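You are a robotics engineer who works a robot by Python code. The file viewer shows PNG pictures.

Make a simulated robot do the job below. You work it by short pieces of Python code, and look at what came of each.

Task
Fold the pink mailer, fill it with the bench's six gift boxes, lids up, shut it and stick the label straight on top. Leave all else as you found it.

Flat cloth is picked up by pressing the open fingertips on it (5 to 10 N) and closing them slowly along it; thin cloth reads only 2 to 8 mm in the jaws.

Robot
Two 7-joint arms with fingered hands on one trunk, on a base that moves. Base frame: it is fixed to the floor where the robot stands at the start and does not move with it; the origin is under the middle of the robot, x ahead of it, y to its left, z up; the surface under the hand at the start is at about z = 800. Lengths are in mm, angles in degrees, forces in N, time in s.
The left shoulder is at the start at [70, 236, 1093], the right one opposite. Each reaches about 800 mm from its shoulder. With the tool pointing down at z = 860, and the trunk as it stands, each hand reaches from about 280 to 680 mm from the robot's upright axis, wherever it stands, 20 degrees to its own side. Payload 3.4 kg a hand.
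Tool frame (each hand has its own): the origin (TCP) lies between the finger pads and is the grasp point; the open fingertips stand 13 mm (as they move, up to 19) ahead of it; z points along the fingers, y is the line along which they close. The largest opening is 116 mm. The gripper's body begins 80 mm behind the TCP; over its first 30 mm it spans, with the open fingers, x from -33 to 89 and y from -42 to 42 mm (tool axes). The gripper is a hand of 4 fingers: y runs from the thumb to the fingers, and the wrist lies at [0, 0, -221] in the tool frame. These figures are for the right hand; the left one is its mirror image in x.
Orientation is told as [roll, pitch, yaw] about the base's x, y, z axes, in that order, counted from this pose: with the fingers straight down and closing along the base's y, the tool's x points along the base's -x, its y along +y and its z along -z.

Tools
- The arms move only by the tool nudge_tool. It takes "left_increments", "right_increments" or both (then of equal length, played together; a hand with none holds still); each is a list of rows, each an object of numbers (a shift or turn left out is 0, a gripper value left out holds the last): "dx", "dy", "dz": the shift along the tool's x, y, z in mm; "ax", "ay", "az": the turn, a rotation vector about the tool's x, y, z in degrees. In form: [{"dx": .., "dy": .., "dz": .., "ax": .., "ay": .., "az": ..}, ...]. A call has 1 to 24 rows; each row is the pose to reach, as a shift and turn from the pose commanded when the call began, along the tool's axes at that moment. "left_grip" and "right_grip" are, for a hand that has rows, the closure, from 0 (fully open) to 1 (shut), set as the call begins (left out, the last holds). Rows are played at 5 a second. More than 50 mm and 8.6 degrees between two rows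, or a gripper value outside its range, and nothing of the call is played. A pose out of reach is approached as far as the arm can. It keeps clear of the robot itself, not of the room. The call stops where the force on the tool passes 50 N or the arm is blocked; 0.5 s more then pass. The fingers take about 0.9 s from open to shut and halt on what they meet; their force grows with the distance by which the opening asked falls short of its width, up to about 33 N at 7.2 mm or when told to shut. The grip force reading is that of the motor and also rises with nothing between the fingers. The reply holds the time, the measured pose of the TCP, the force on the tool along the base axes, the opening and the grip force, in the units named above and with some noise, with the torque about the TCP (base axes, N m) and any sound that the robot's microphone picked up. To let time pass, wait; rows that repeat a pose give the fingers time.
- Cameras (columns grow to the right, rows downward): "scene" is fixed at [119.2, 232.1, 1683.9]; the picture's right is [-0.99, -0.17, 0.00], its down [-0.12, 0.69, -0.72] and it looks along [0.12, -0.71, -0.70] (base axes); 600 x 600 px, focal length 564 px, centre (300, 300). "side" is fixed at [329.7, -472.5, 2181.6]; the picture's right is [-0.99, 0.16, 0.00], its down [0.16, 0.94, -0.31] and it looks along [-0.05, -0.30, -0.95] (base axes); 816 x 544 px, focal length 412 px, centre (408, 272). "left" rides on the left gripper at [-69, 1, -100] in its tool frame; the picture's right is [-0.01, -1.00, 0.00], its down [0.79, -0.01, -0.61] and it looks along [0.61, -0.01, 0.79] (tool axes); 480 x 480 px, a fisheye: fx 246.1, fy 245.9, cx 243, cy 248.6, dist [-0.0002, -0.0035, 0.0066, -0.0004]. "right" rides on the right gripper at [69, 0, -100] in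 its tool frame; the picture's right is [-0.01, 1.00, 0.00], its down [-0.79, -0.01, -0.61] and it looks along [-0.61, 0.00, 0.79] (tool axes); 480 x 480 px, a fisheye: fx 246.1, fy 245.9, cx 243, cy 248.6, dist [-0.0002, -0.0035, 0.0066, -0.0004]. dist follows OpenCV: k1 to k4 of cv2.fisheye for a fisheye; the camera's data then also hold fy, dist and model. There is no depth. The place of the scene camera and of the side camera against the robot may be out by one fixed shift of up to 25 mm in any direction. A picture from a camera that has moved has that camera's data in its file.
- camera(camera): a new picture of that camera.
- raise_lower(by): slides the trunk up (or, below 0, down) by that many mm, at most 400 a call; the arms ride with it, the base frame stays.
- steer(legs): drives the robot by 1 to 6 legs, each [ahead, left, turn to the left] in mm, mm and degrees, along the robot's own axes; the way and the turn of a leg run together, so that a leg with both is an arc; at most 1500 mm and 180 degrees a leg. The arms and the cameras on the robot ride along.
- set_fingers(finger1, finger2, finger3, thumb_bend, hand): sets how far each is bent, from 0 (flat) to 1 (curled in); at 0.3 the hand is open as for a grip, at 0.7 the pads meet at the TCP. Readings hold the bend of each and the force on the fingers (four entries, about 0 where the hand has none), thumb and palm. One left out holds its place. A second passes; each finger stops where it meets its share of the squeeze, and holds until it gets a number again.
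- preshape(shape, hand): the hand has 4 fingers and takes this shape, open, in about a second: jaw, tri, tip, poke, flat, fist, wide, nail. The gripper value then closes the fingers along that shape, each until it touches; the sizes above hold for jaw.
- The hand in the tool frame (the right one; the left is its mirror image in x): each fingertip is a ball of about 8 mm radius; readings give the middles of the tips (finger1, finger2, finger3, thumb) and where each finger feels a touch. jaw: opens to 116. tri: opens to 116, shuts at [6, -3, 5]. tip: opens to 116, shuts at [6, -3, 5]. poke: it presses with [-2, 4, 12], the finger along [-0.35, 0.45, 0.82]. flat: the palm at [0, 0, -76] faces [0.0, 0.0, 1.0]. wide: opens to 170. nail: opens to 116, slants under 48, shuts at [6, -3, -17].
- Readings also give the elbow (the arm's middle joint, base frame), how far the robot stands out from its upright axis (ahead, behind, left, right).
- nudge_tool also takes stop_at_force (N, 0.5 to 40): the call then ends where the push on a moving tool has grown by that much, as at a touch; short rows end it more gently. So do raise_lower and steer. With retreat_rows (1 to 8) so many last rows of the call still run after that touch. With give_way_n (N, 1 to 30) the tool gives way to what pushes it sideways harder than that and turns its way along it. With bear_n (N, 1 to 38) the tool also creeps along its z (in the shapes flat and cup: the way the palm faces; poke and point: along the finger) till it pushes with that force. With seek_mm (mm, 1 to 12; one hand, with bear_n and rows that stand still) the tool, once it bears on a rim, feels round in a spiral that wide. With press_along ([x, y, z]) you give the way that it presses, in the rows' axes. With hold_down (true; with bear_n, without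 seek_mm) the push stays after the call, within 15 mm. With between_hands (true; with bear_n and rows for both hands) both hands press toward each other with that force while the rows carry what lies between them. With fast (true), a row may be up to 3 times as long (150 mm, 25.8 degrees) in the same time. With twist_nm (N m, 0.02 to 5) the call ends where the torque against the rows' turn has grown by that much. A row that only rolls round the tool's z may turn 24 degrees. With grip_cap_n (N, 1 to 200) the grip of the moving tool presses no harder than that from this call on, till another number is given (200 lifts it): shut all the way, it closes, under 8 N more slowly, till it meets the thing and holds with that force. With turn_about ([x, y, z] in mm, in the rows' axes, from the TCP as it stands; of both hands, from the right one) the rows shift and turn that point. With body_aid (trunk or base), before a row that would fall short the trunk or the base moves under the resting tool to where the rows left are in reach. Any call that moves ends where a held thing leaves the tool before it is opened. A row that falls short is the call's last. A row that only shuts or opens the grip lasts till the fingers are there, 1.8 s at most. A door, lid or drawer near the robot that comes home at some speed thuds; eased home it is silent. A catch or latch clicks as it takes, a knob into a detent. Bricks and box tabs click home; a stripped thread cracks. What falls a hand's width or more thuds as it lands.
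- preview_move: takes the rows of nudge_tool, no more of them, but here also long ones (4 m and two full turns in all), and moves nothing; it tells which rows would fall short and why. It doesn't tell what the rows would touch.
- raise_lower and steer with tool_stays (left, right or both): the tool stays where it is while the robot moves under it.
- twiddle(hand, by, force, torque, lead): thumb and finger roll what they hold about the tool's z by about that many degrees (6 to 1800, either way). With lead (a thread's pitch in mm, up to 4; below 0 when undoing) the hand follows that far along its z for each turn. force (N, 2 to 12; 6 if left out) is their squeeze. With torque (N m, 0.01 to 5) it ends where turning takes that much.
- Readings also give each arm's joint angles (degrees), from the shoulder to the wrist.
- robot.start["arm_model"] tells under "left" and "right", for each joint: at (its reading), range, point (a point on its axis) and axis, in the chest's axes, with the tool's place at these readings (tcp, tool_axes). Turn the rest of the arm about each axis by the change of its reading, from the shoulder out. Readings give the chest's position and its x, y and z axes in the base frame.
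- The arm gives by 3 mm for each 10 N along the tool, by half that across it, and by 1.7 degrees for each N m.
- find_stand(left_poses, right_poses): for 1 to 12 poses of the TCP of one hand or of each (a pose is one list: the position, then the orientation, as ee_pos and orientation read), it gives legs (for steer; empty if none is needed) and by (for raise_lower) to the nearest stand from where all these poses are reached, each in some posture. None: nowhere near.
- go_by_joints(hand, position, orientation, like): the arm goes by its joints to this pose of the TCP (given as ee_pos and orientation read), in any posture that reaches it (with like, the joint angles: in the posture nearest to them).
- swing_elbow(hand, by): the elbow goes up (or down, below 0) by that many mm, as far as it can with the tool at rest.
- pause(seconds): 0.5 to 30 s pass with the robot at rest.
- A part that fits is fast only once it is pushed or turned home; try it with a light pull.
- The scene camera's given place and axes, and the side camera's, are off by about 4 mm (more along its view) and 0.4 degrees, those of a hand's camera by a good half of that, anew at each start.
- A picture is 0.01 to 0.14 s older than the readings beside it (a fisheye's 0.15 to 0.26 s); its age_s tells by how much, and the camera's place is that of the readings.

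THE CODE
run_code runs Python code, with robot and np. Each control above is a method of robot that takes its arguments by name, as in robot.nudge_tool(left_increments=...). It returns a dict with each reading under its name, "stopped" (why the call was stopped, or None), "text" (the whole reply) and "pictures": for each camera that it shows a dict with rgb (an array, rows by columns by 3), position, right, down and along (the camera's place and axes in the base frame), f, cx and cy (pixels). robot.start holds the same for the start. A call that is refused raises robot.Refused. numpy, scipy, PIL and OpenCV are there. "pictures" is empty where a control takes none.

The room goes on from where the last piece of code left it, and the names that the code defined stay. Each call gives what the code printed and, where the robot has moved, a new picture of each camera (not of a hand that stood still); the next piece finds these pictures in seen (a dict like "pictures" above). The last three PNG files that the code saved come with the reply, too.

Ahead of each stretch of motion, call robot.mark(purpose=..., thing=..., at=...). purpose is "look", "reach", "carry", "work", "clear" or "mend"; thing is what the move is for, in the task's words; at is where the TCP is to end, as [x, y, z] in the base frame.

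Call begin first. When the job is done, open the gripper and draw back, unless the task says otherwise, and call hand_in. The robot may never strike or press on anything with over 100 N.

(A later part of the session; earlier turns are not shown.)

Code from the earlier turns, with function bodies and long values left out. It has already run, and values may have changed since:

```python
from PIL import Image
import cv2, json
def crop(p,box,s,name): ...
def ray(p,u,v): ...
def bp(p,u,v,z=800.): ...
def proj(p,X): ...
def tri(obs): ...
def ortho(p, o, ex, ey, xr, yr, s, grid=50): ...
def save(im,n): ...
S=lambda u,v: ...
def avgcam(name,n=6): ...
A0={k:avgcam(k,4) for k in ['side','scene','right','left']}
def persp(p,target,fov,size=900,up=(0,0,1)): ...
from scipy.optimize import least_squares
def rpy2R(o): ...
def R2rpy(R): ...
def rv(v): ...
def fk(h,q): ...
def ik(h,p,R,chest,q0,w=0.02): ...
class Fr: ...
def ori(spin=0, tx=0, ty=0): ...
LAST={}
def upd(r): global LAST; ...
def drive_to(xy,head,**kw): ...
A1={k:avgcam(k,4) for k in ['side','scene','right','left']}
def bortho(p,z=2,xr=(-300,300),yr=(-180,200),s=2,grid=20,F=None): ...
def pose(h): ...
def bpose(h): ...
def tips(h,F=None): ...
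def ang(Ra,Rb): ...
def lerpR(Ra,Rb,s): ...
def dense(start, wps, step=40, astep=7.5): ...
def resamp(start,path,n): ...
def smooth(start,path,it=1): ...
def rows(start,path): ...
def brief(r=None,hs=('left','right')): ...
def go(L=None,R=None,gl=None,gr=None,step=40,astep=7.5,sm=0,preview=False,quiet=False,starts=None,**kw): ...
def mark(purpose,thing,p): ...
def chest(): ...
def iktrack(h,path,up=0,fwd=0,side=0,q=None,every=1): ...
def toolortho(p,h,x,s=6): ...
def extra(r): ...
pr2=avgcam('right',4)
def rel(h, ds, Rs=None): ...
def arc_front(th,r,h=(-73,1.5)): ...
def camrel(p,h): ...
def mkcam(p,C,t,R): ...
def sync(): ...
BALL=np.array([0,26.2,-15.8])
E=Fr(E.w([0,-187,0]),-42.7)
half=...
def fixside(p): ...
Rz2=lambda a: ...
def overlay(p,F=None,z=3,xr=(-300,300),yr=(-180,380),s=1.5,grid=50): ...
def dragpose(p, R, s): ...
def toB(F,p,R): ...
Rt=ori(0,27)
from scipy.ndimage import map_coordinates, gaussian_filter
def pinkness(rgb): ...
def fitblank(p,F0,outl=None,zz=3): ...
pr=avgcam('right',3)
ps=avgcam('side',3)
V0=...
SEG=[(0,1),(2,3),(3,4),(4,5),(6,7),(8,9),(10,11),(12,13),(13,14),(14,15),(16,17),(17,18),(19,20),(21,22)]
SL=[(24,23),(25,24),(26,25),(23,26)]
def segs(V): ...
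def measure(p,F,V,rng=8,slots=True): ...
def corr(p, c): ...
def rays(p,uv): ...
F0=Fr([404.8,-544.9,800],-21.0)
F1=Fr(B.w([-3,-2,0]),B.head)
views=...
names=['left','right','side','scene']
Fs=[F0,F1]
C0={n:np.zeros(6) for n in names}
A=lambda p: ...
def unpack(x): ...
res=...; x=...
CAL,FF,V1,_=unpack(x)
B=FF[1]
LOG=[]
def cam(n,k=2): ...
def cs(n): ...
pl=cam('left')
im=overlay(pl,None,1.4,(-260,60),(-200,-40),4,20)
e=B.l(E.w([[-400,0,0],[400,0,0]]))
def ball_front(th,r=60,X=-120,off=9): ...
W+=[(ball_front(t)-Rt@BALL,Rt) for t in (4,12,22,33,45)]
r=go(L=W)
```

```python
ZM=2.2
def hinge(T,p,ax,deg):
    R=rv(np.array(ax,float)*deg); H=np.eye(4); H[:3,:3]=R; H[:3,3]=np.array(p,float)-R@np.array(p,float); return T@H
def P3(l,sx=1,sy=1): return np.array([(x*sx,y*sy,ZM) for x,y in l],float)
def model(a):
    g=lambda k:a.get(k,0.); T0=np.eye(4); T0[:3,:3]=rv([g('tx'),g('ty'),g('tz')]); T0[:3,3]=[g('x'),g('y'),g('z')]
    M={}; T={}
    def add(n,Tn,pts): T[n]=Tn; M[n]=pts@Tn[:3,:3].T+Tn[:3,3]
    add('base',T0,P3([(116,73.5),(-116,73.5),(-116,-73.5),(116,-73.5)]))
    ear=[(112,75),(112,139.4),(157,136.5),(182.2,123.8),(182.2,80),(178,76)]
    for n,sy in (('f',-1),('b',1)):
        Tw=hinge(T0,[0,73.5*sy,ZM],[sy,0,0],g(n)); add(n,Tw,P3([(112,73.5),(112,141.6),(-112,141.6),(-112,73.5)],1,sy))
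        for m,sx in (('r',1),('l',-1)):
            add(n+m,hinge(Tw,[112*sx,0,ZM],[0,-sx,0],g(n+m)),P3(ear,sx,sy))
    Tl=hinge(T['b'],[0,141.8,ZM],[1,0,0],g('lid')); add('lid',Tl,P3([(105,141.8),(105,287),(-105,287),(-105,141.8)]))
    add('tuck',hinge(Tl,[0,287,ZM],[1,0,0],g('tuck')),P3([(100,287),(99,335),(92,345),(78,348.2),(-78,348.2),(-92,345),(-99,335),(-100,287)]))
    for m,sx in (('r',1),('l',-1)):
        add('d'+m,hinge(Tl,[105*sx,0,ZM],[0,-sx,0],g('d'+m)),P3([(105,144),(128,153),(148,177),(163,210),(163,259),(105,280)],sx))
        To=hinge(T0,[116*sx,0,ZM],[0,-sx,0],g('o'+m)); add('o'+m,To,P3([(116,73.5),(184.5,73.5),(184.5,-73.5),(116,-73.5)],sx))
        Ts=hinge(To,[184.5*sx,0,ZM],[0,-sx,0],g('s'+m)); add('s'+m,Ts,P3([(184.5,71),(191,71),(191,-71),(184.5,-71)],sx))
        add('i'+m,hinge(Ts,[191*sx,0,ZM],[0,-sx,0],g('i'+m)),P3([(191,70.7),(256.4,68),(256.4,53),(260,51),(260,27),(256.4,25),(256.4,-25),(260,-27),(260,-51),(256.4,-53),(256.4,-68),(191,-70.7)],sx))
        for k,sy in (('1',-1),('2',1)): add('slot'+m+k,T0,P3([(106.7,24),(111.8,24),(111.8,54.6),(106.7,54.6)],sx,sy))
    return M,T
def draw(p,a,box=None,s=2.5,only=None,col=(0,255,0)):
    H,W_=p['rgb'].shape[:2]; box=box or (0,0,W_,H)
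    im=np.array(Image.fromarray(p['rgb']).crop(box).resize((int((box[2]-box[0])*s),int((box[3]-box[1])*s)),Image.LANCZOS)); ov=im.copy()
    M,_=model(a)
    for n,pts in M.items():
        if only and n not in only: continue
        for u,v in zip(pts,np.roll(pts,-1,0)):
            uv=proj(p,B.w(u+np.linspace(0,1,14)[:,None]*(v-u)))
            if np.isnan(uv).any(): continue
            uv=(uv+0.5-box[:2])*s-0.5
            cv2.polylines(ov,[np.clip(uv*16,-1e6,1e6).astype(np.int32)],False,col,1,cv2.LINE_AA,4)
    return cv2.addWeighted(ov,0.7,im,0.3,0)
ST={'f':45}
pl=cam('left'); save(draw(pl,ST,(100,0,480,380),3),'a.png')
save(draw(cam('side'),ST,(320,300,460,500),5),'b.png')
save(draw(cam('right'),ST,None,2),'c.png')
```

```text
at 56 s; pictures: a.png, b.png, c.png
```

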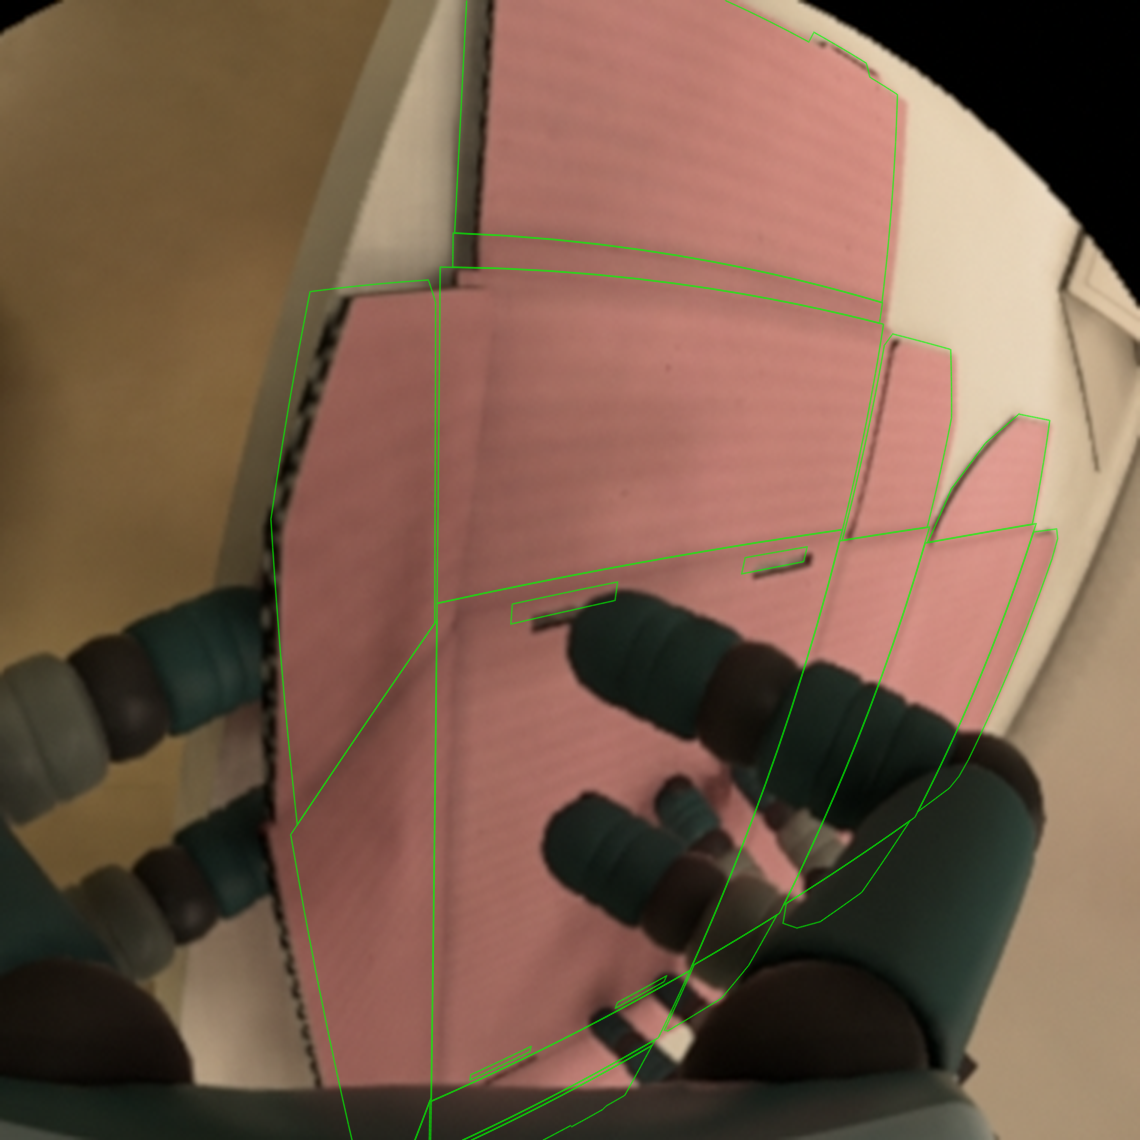

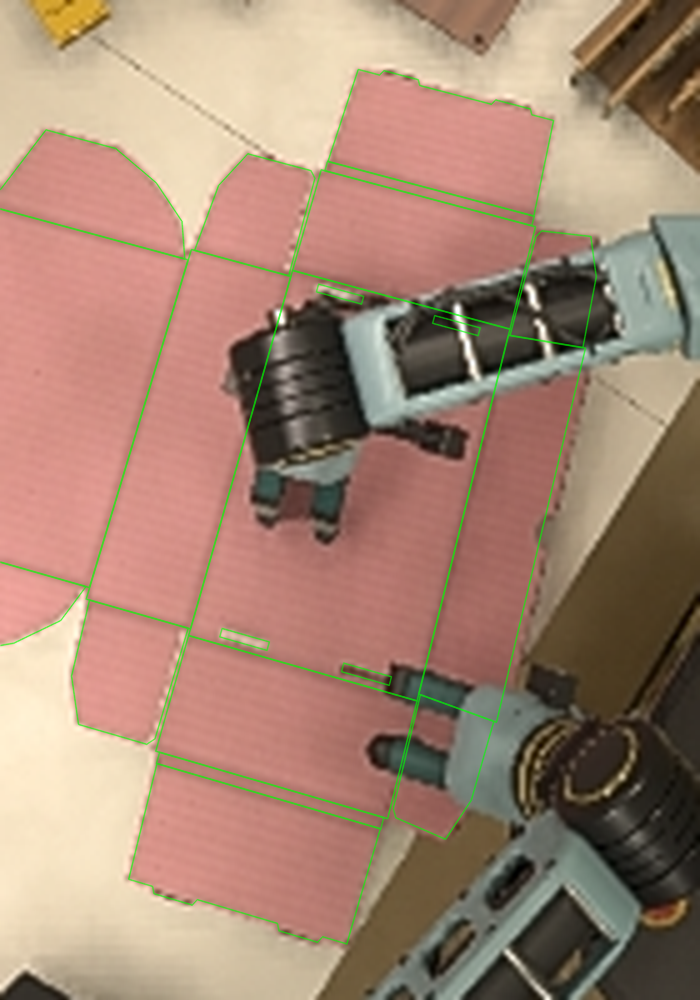

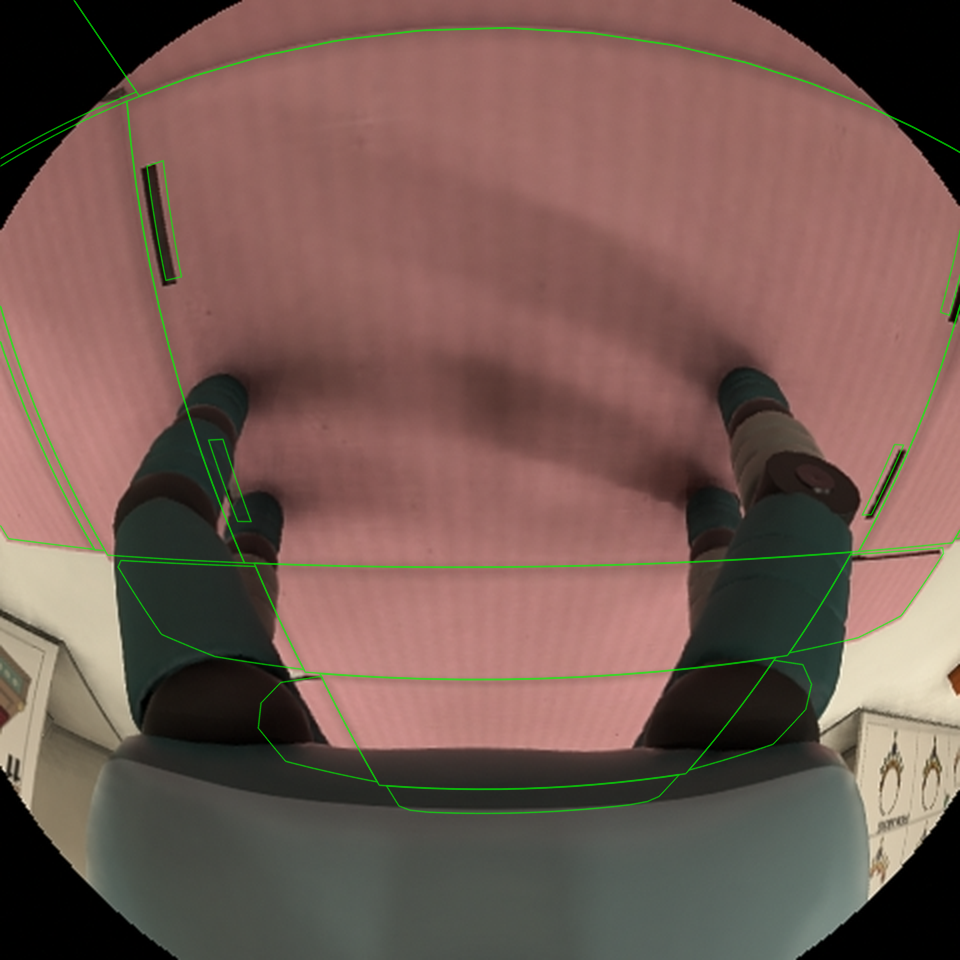

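```python
mark('work','pink mailer front wall',ball_front(95,X=-85)-ori(0,20)@BALL)
r=upd(robot.nudge_tool(right_increments=[{'dz':2},{'dz':3}],bear_n=26,hold_down=True)); extra(r); brief(r,['right'])
W=[(ball_front(t,r=rr,X=X)-ori(0,tl_)@BALL,ori(0,tl_)) for t,rr,X,tl_ in ((52,59,-114,26),(60,58,-106,25),(68,58,-98,24),(77,58,-91,23),(86,58,-86,22),(95,58,-85,20))]
r=go(L=W); print(tips('left')); brief(r,['right'])
ST={'f':95}
save(draw(cam('left'),ST,(100,0,480,380),3),'a.png')
```

```text
>> left_touch: [[-18.5, 18.4, -19.2], [18.8, 21.0, -18.0], -, -]
  >> right_touch: [[18.5, 67.0, 10.1], [-19.0, 66.0, 10.1], [-18.8, -65.5, 10.2], [18.8, -65.9, 9.6]]
right p [33.6 28.3 13.6] z [0.0, 0.0, -1.0] x [0.0, -1.0, -0.0] F [ 0.9 -1.6 23.4] w 116.2 gf 0.1 ff [6.5, 5.2, 6.0, 0.0, 6.4, 0.0] q [72, 8, -72, 62, 67, -95, -60]
  >> left_touch: [[-19.2, 19.8, -13.8], [19.0, 20.1, -13.4], -, -]
  >> right_touch: [[18.9, 65.9, 9.6], [-18.7, 66.2, 9.7], [-18.8, -66.5, 10.4], [18.6, -66.0, 10.2]]
left p [-84.6 -48.3  56.7] z [0.01, 0.34, -0.94] x [1.0, -0.01, 0.01] F [-2.1 -3.1  0. ] w 38.2 gf 0.2 ff [1.5, 2.0, 0.0, 0.0, 0.0, 0.1] q [87, 26, -92, 114, -112, 93, 107]
[[-103.5  -78.4   63.2]
 [ -65.7  -78.9   63.9]
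 [ -65.3  -29.4   80.5]
 [-103.5  -29.6   80.1]]
right p [33.6 28.1 13.4] z [-0.0, 0.0, -1.0] x [0.0, -1.0, -0.0] F [ 0.9  1.3 26.2] w 115.8 gf 0.1 ff [8.0, 4.4, 4.8, 0.1, 8.7, 0.0] q [72, 9, -72, 62, 67, -95, -60]
at 59 s; pictures: scene, left, side, a.png
```

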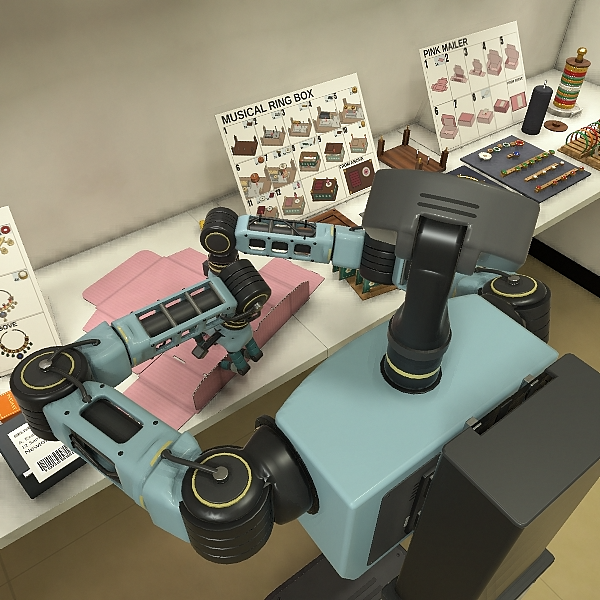

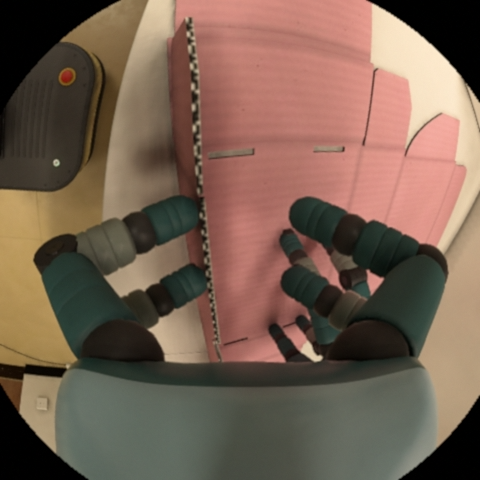

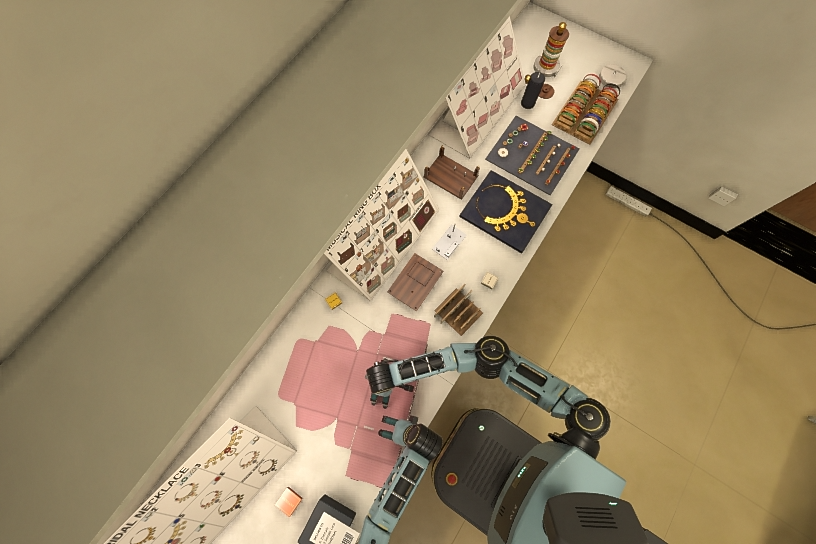

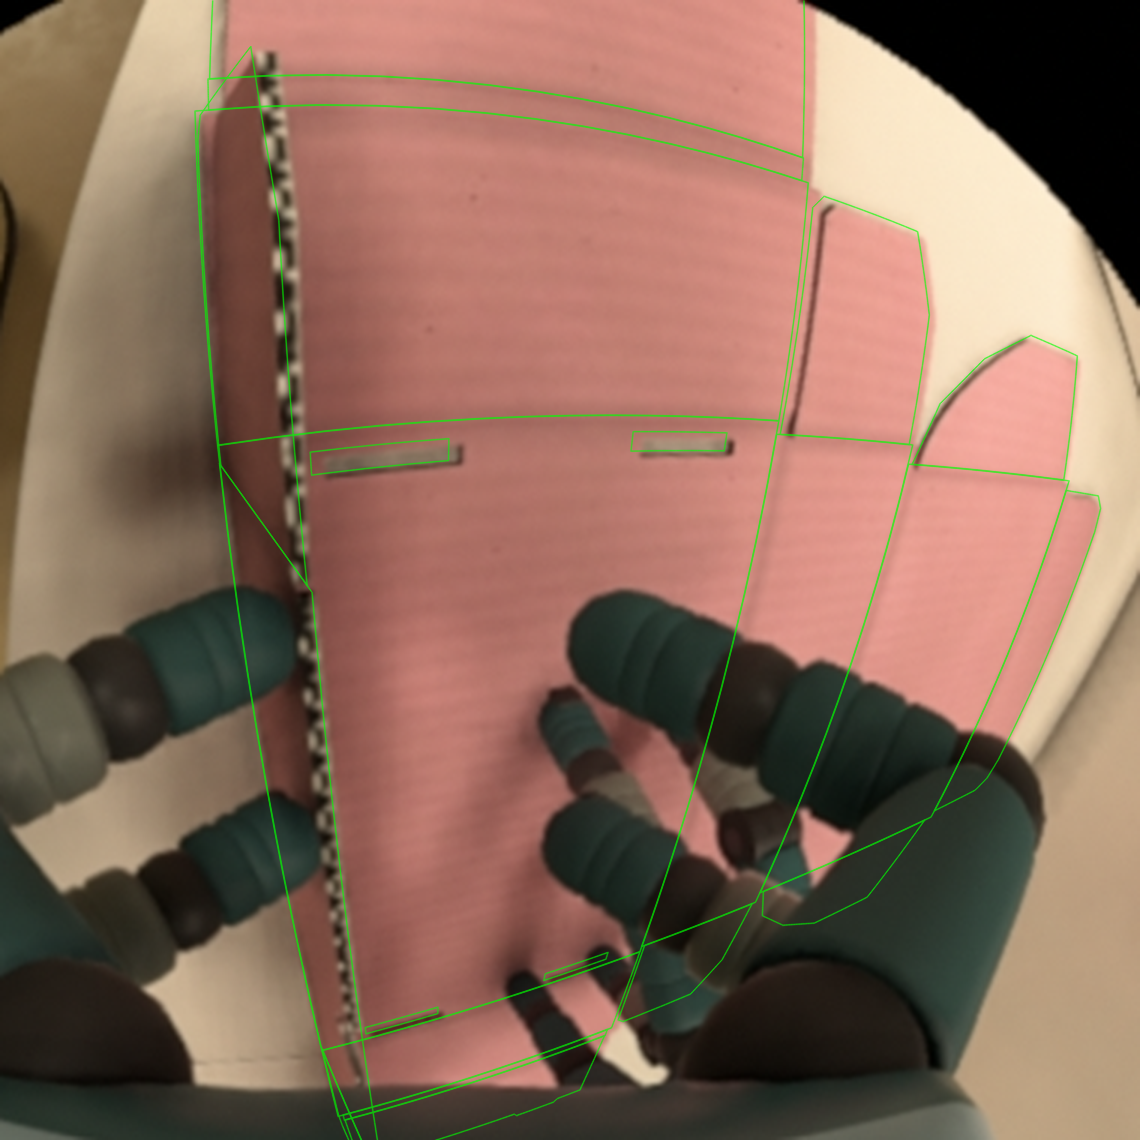

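```python
B=Fr(B.w([0.5,1.5,0]),B.head-0.4)
R15=ori(0,15)
mark('work','pink mailer front wall',ball_front(125,55,-85)-R15@BALL)
W=[(ball_front(t,r=rr,X=-85,off=8)-ori(0,tl_)@BALL,ori(0,tl_)) for t,rr,tl_ in ((103,57,18),(112,56,16),(120,55,15),(125,55,15))]
r=go(L=W); print(tips('left'))
save(draw(cam('left'),{'f':125},(100,0,480,380),2.5),'a.png')
r=go(L=[(ball_front(t,r=55,X=-85,off=8)-R15@BALL,R15) for t in (112,98,84)]); print(tips('left'))
save(draw(cam('left'),{'f':90},(100,0,480,380),2.5),'b.png')
```

```text
>> left_touch: [-, [19.5, 25.6, -7.3], -, -]
  >> right_touch: [[19.2, 67.2, 10.7], [-18.8, 65.9, 11.3], [-19.2, -66.2, 11.1], [18.2, -65.9, 9.7]]
left p [-85.6 -18.4  45. ] z [-0.01, 0.26, -0.96] x [1.0, 0.01, -0.01] F [ 1.  -1.5  2.5] w 37.5 gf 0.0 ff [0.1, 3.6, 0.0, 0.0, 0.0, 0.0] q [86, 27, -91, 105, -109, 90, 98]
[[-104.9  -48.    55.2]
 [ -66.   -48.    53.7]
 [ -66.2    2.6   67. ]
 [-104.4    1.8   67.2]]
  >> left_touch: [[-19.2, 19.6, -14.7], [19.1, 18.6, -15.1], -, -]
  >> right_touch: [[18.9, 66.2, 9.3], [-18.8, 65.8, 11.3], [-18.8, -65.4, 10.8], [18.4, -66.6, 10.1]]
left p [-84.6 -55.   44.5] z [-0.0, 0.26, -0.97] x [1.0, 0.0, -0.0] F [ 0.5 -1.   1.1] w 38.2 gf 0.1 ff [1.0, 1.0, 0.0, 0.0, 0.0, 0.0] q [85, 26, -91, 111, -110, 92, 104]
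[[-103.   -84.3   54.1]
 [ -65.1  -84.7   53.6]
 [ -65.3  -34.    66.5]
 [-103.5  -34.6   66.4]]
at 62 s; pictures: scene, left, side, a.png, b.png
```

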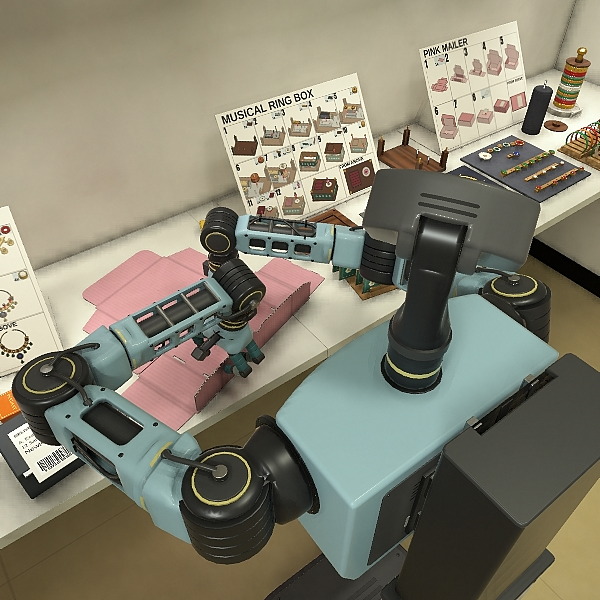

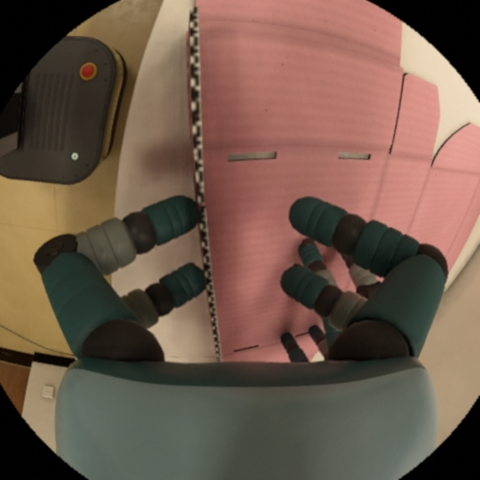

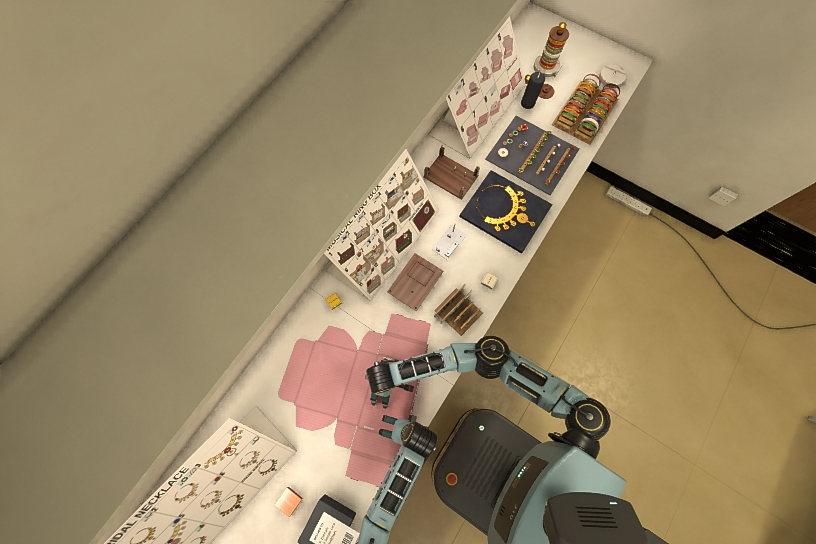

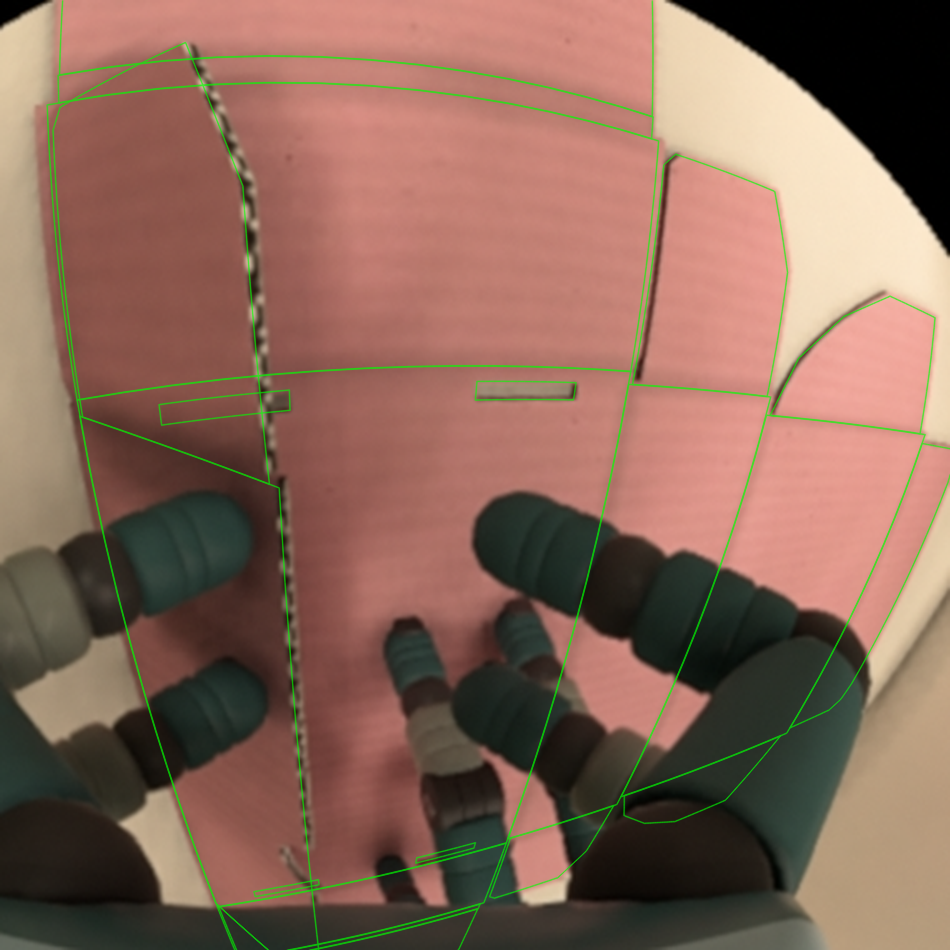

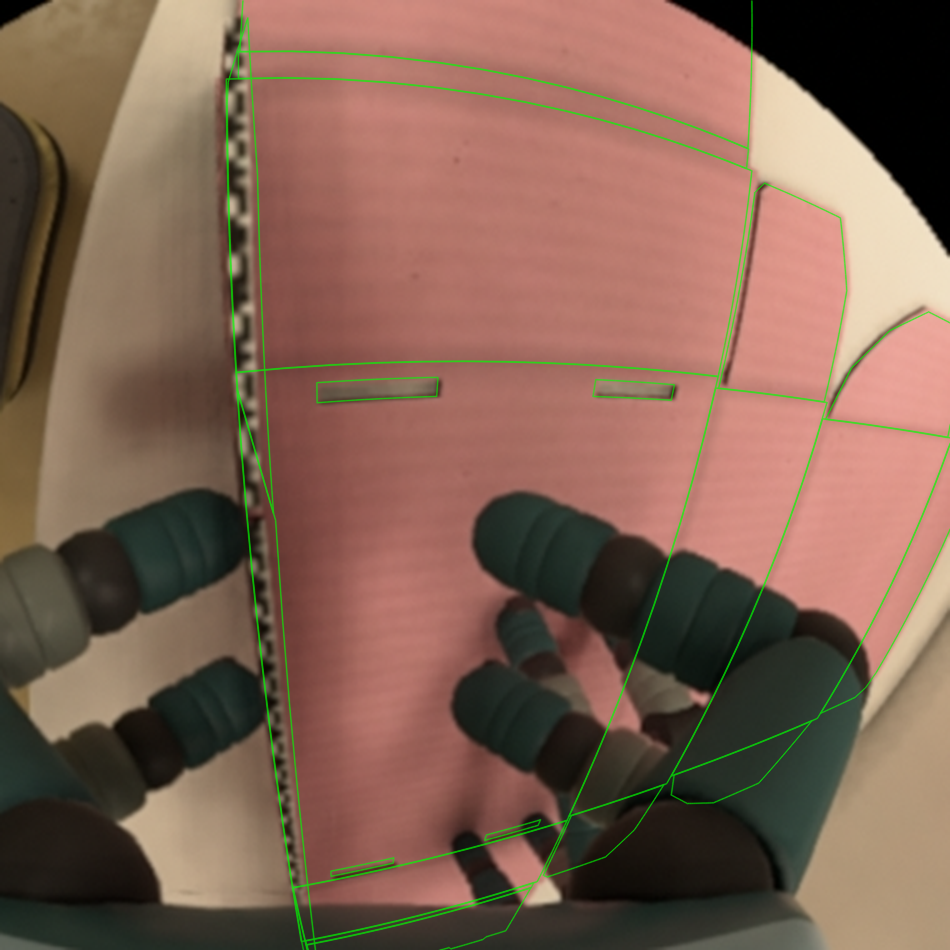

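```python
mark('work','pink mailer front wall',ball_front(168,52,-85)-R15@BALL)
r=go(L=[(ball_front(t,r=rr,X=-85,off=8.5)-R15@BALL,R15) for t,rr in ((100,55),(118,54),(135,53),(150,52),(161,52),(168,52))]); print(tips('left'))
save(draw(cam('left'),{'f':168},(60,0,440,380),2.5),'a.png')
r=go(L=[(ball_front(t,r=rr,X=-85,off=8.5)-R15@BALL,R15) for t,rr in ((155,52),(138,53),(120,54),(103,55),(88,55))]); print(tips('left'))
save(draw(cam('left'),{'f':90},(100,0,480,380),2.5),'b.png')
```

```text
>> left_touch: [[-18.8, 20.8, -11.1], [19.2, 21.3, -11.1], -, -]
  >> right_touch: [[18.8, 64.6, 9.9], [-18.1, 64.8, 11.4], [-17.6, -66.8, 11.0], [18.4, -66.2, 9.5]]
left p [-85.1  -5.4  26.9] z [0.01, 0.25, -0.97] x [1.0, -0.01, 0.01] F [ -6.7 -22.2  29.4] w 36.3 gf 0.0 ff [18.5, 18.9, 0.0, 0.1, 0.0, 0.0] q [83, 27, -92, 101, -111, 87, 94]
[[-104.5  -31.9   40.3]
 [ -65.5  -32.8   40.2]
 [ -65.7   15.5   48.9]
 [-103.9   15.4   48.5]]
  >> left_touch: [[-17.5, 18.2, -14.7], [18.8, 20.4, -12.4], -, -]
  >> right_touch: [[19.1, 66.0, 9.6], [-19.1, 66.1, 10.2], [-19.7, -66.6, 11.0], [19.0, -67.2, 10.0]]
left p [-82.5 -44.8  34. ] z [-0.0, 0.27, -0.96] x [1.0, 0.01, -0.0] F [-0.5 -0.8 -0.4] w 38.8 gf 0.2 ff [0.5, 0.4, 0.0, 0.1, 0.1, 0.0] q [84, 26, -93, 110, -112, 90, 104]
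[[-102.   -73.7   43. ]
 [ -63.   -74.5   40.7]
 [ -63.3  -24.1   56.3]
 [-101.5  -24.9   56.2]]
at 66 s; pictures: scene, left, side, a.png, b.png
```

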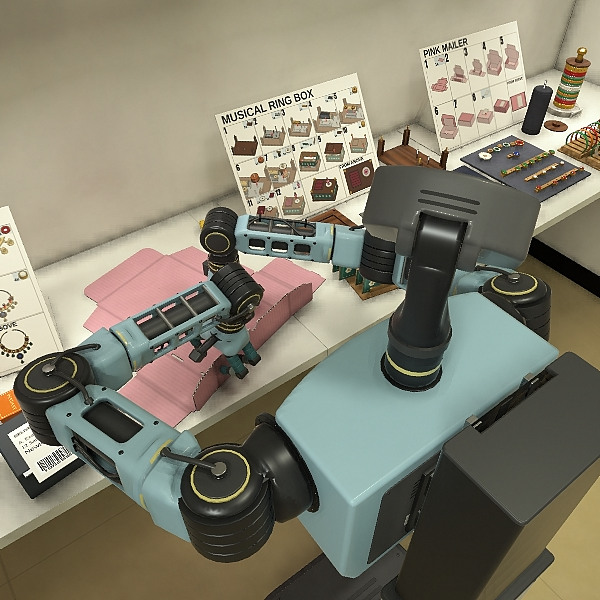

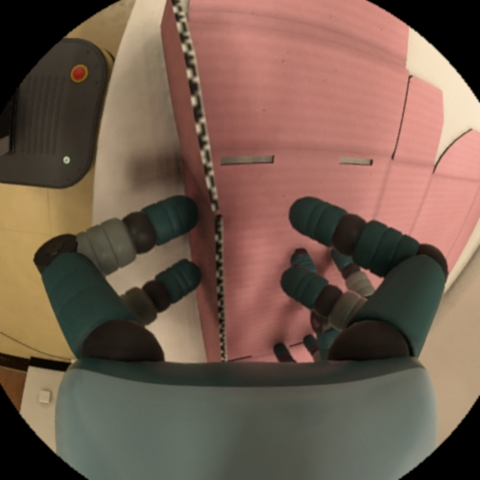

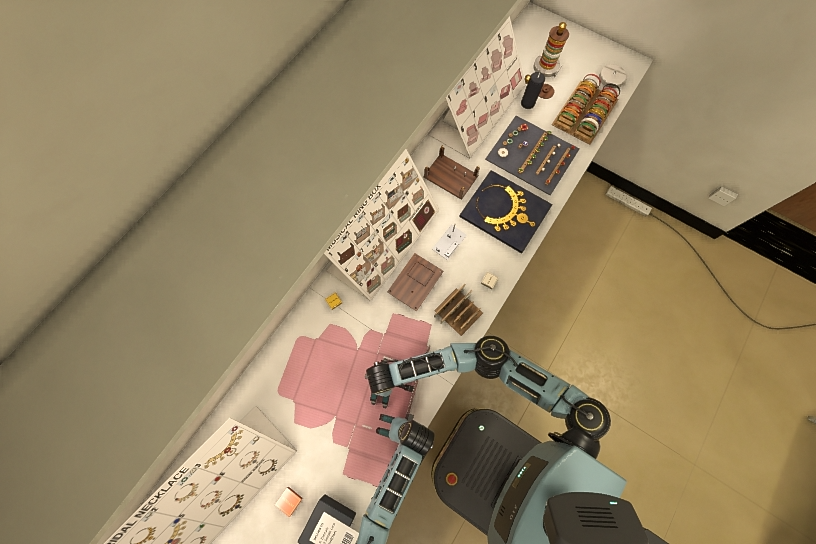

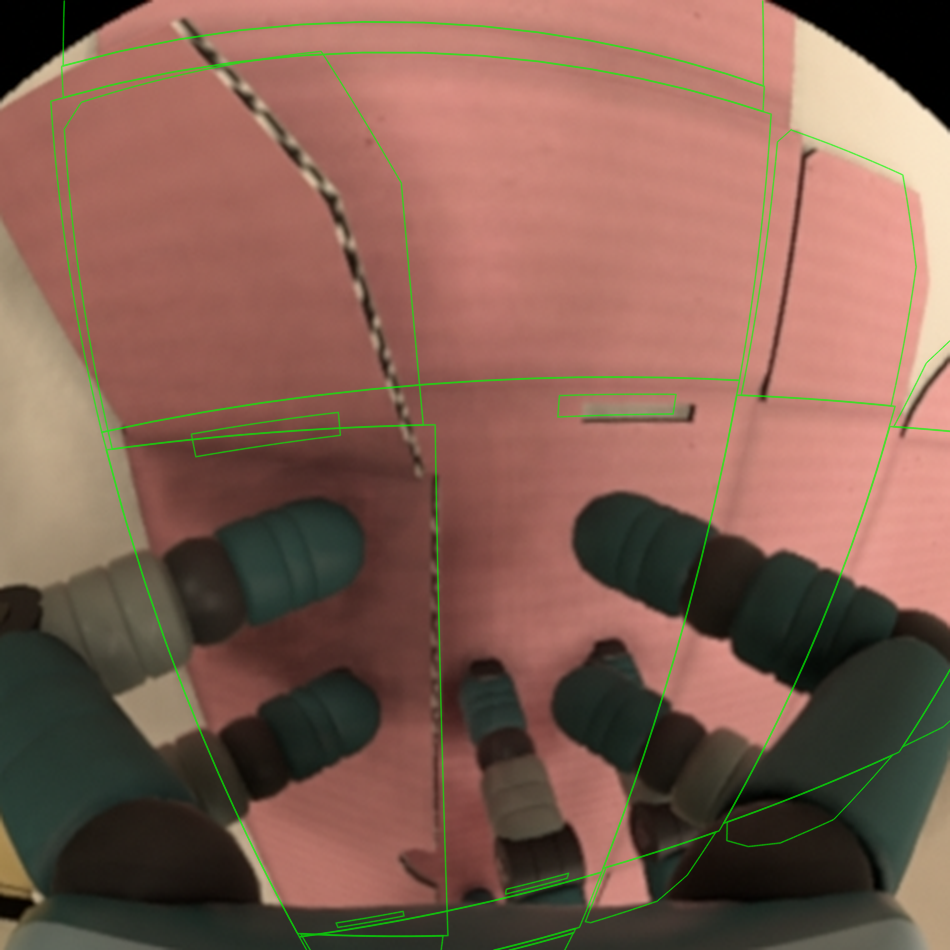

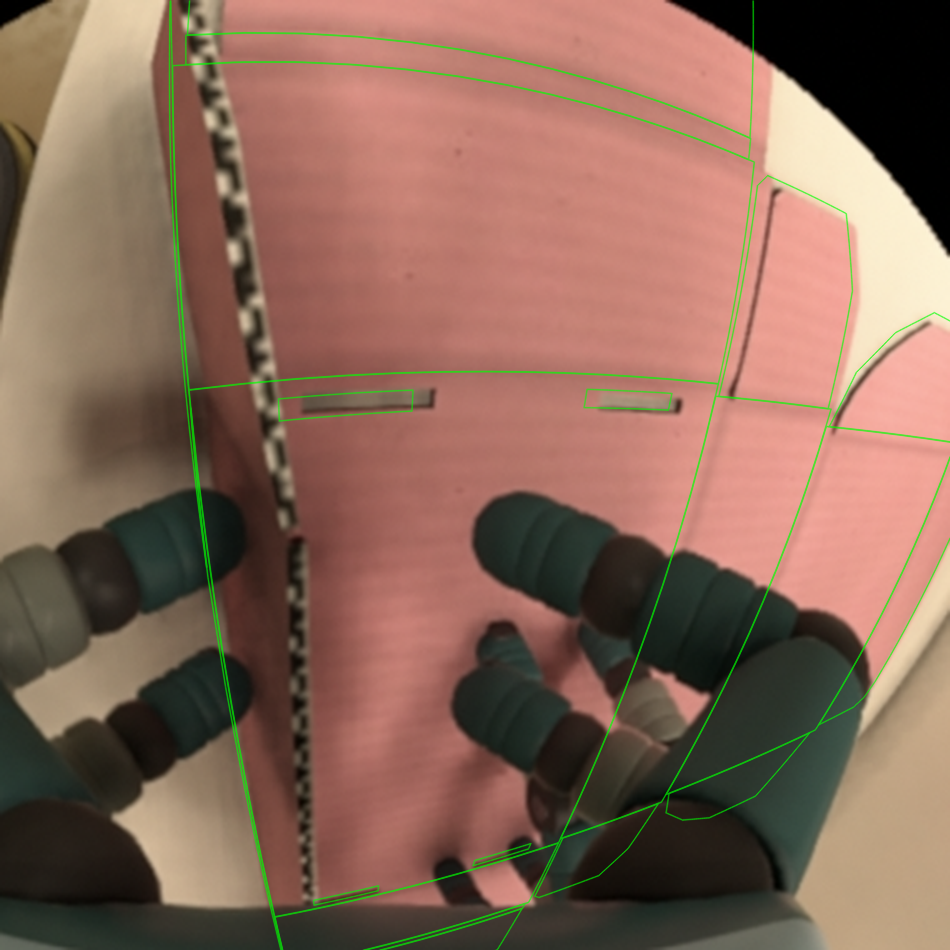

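```python
p,R=bpose('left')
mark('clear','pink mailer front wall',p+[-50,-50,70])
r=go(L=[(p+[0,-17,10],None,14),(p+[0,-22,42],None,25),(p+[-50,-50,70],None,30)],sm=1)
pl=cam('left'); ps=cam('side')
flat=np.array([(x,y,3) for x,y in half[6:]]+[(-x,y,3) for x,y in half[::-1][:-6]],float)
def fitB(pics,F,V=None,rng=6,segsel=None):
    V=V1
    for rg in (rng,3):
        OB=[measure(p,F,V,rg,slots=bool(p.get('model'))) for p in pics]
        S=segs(V); a=np.array([s[0] for s in S]); b=np.array([s[1] for s in S]); d=(b-a)/np.linalg.norm(b-a,axis=1)[:,None]
        Xs=[];Ks=[]
        for p,o in zip(pics,OB):
            if not len(o): continue
            o=o[[segsel(int(k)%22,int(k)//22) for k in o[:,0]]]
            w=rays(p,o[:,1:]); Xs.append(p['position']+w*((803-p['position'][2])/w[:,2])[:,None]); Ks.append(o[:,0].astype(int))
        Xw=np.vstack(Xs); k=np.concatenate(Ks)
        def f(x):
            X=Fr(F.w([x[0],x[1],0]),F.head+x[2]).l(Xw)
            return (X[:,0]-a[k,0])*d[k,1]-(X[:,1]-a[k,1])*d[k,0]
        s=least_squares(f,np.zeros(3),loss='cauchy',f_scale=0.7); F=Fr(F.w([s.x[0],s.x[1],0]),F.head+s.x[2])
    print('fit',len(k),np.median(abs(s.fun)).round(2),'E',E.l(F.o),round(F.head-E.head,2))
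    return F
B=fitB([pl,ps],B,rng=9,segsel=lambda k,s:k>=4)
save(draw(pl,{'f':85,'fl':-8},(100,0,480,380),3),'a.png')
save(draw(cam('scene'),{'f':85,'fl':-8},(70,220,350,440),4),'b.png')
```

```text
  >> right_touch: [[18.5, 65.9, 10.5], [-19.0, 65.5, 9.6], [-18.0, -66.0, 10.5], [18.3, -66.0, 10.0]]
left p [-133.2  -95.6  104.7] z [-0.0, 0.27, -0.96] x [1.0, 0.01, 0.0] F [-0.3  0.3 -0.1] w 38.2 gf 0.1 ff [0.1, 0.0, 0.0, 0.0, 0.0, 0.1] q [90, 34, -85, 128, -102, 100, 111]
fit 285 0.35 E [ -7.  148.9   0. ] 16.89
at 68 s; pictures: scene, left, side, a.png, b.png
```

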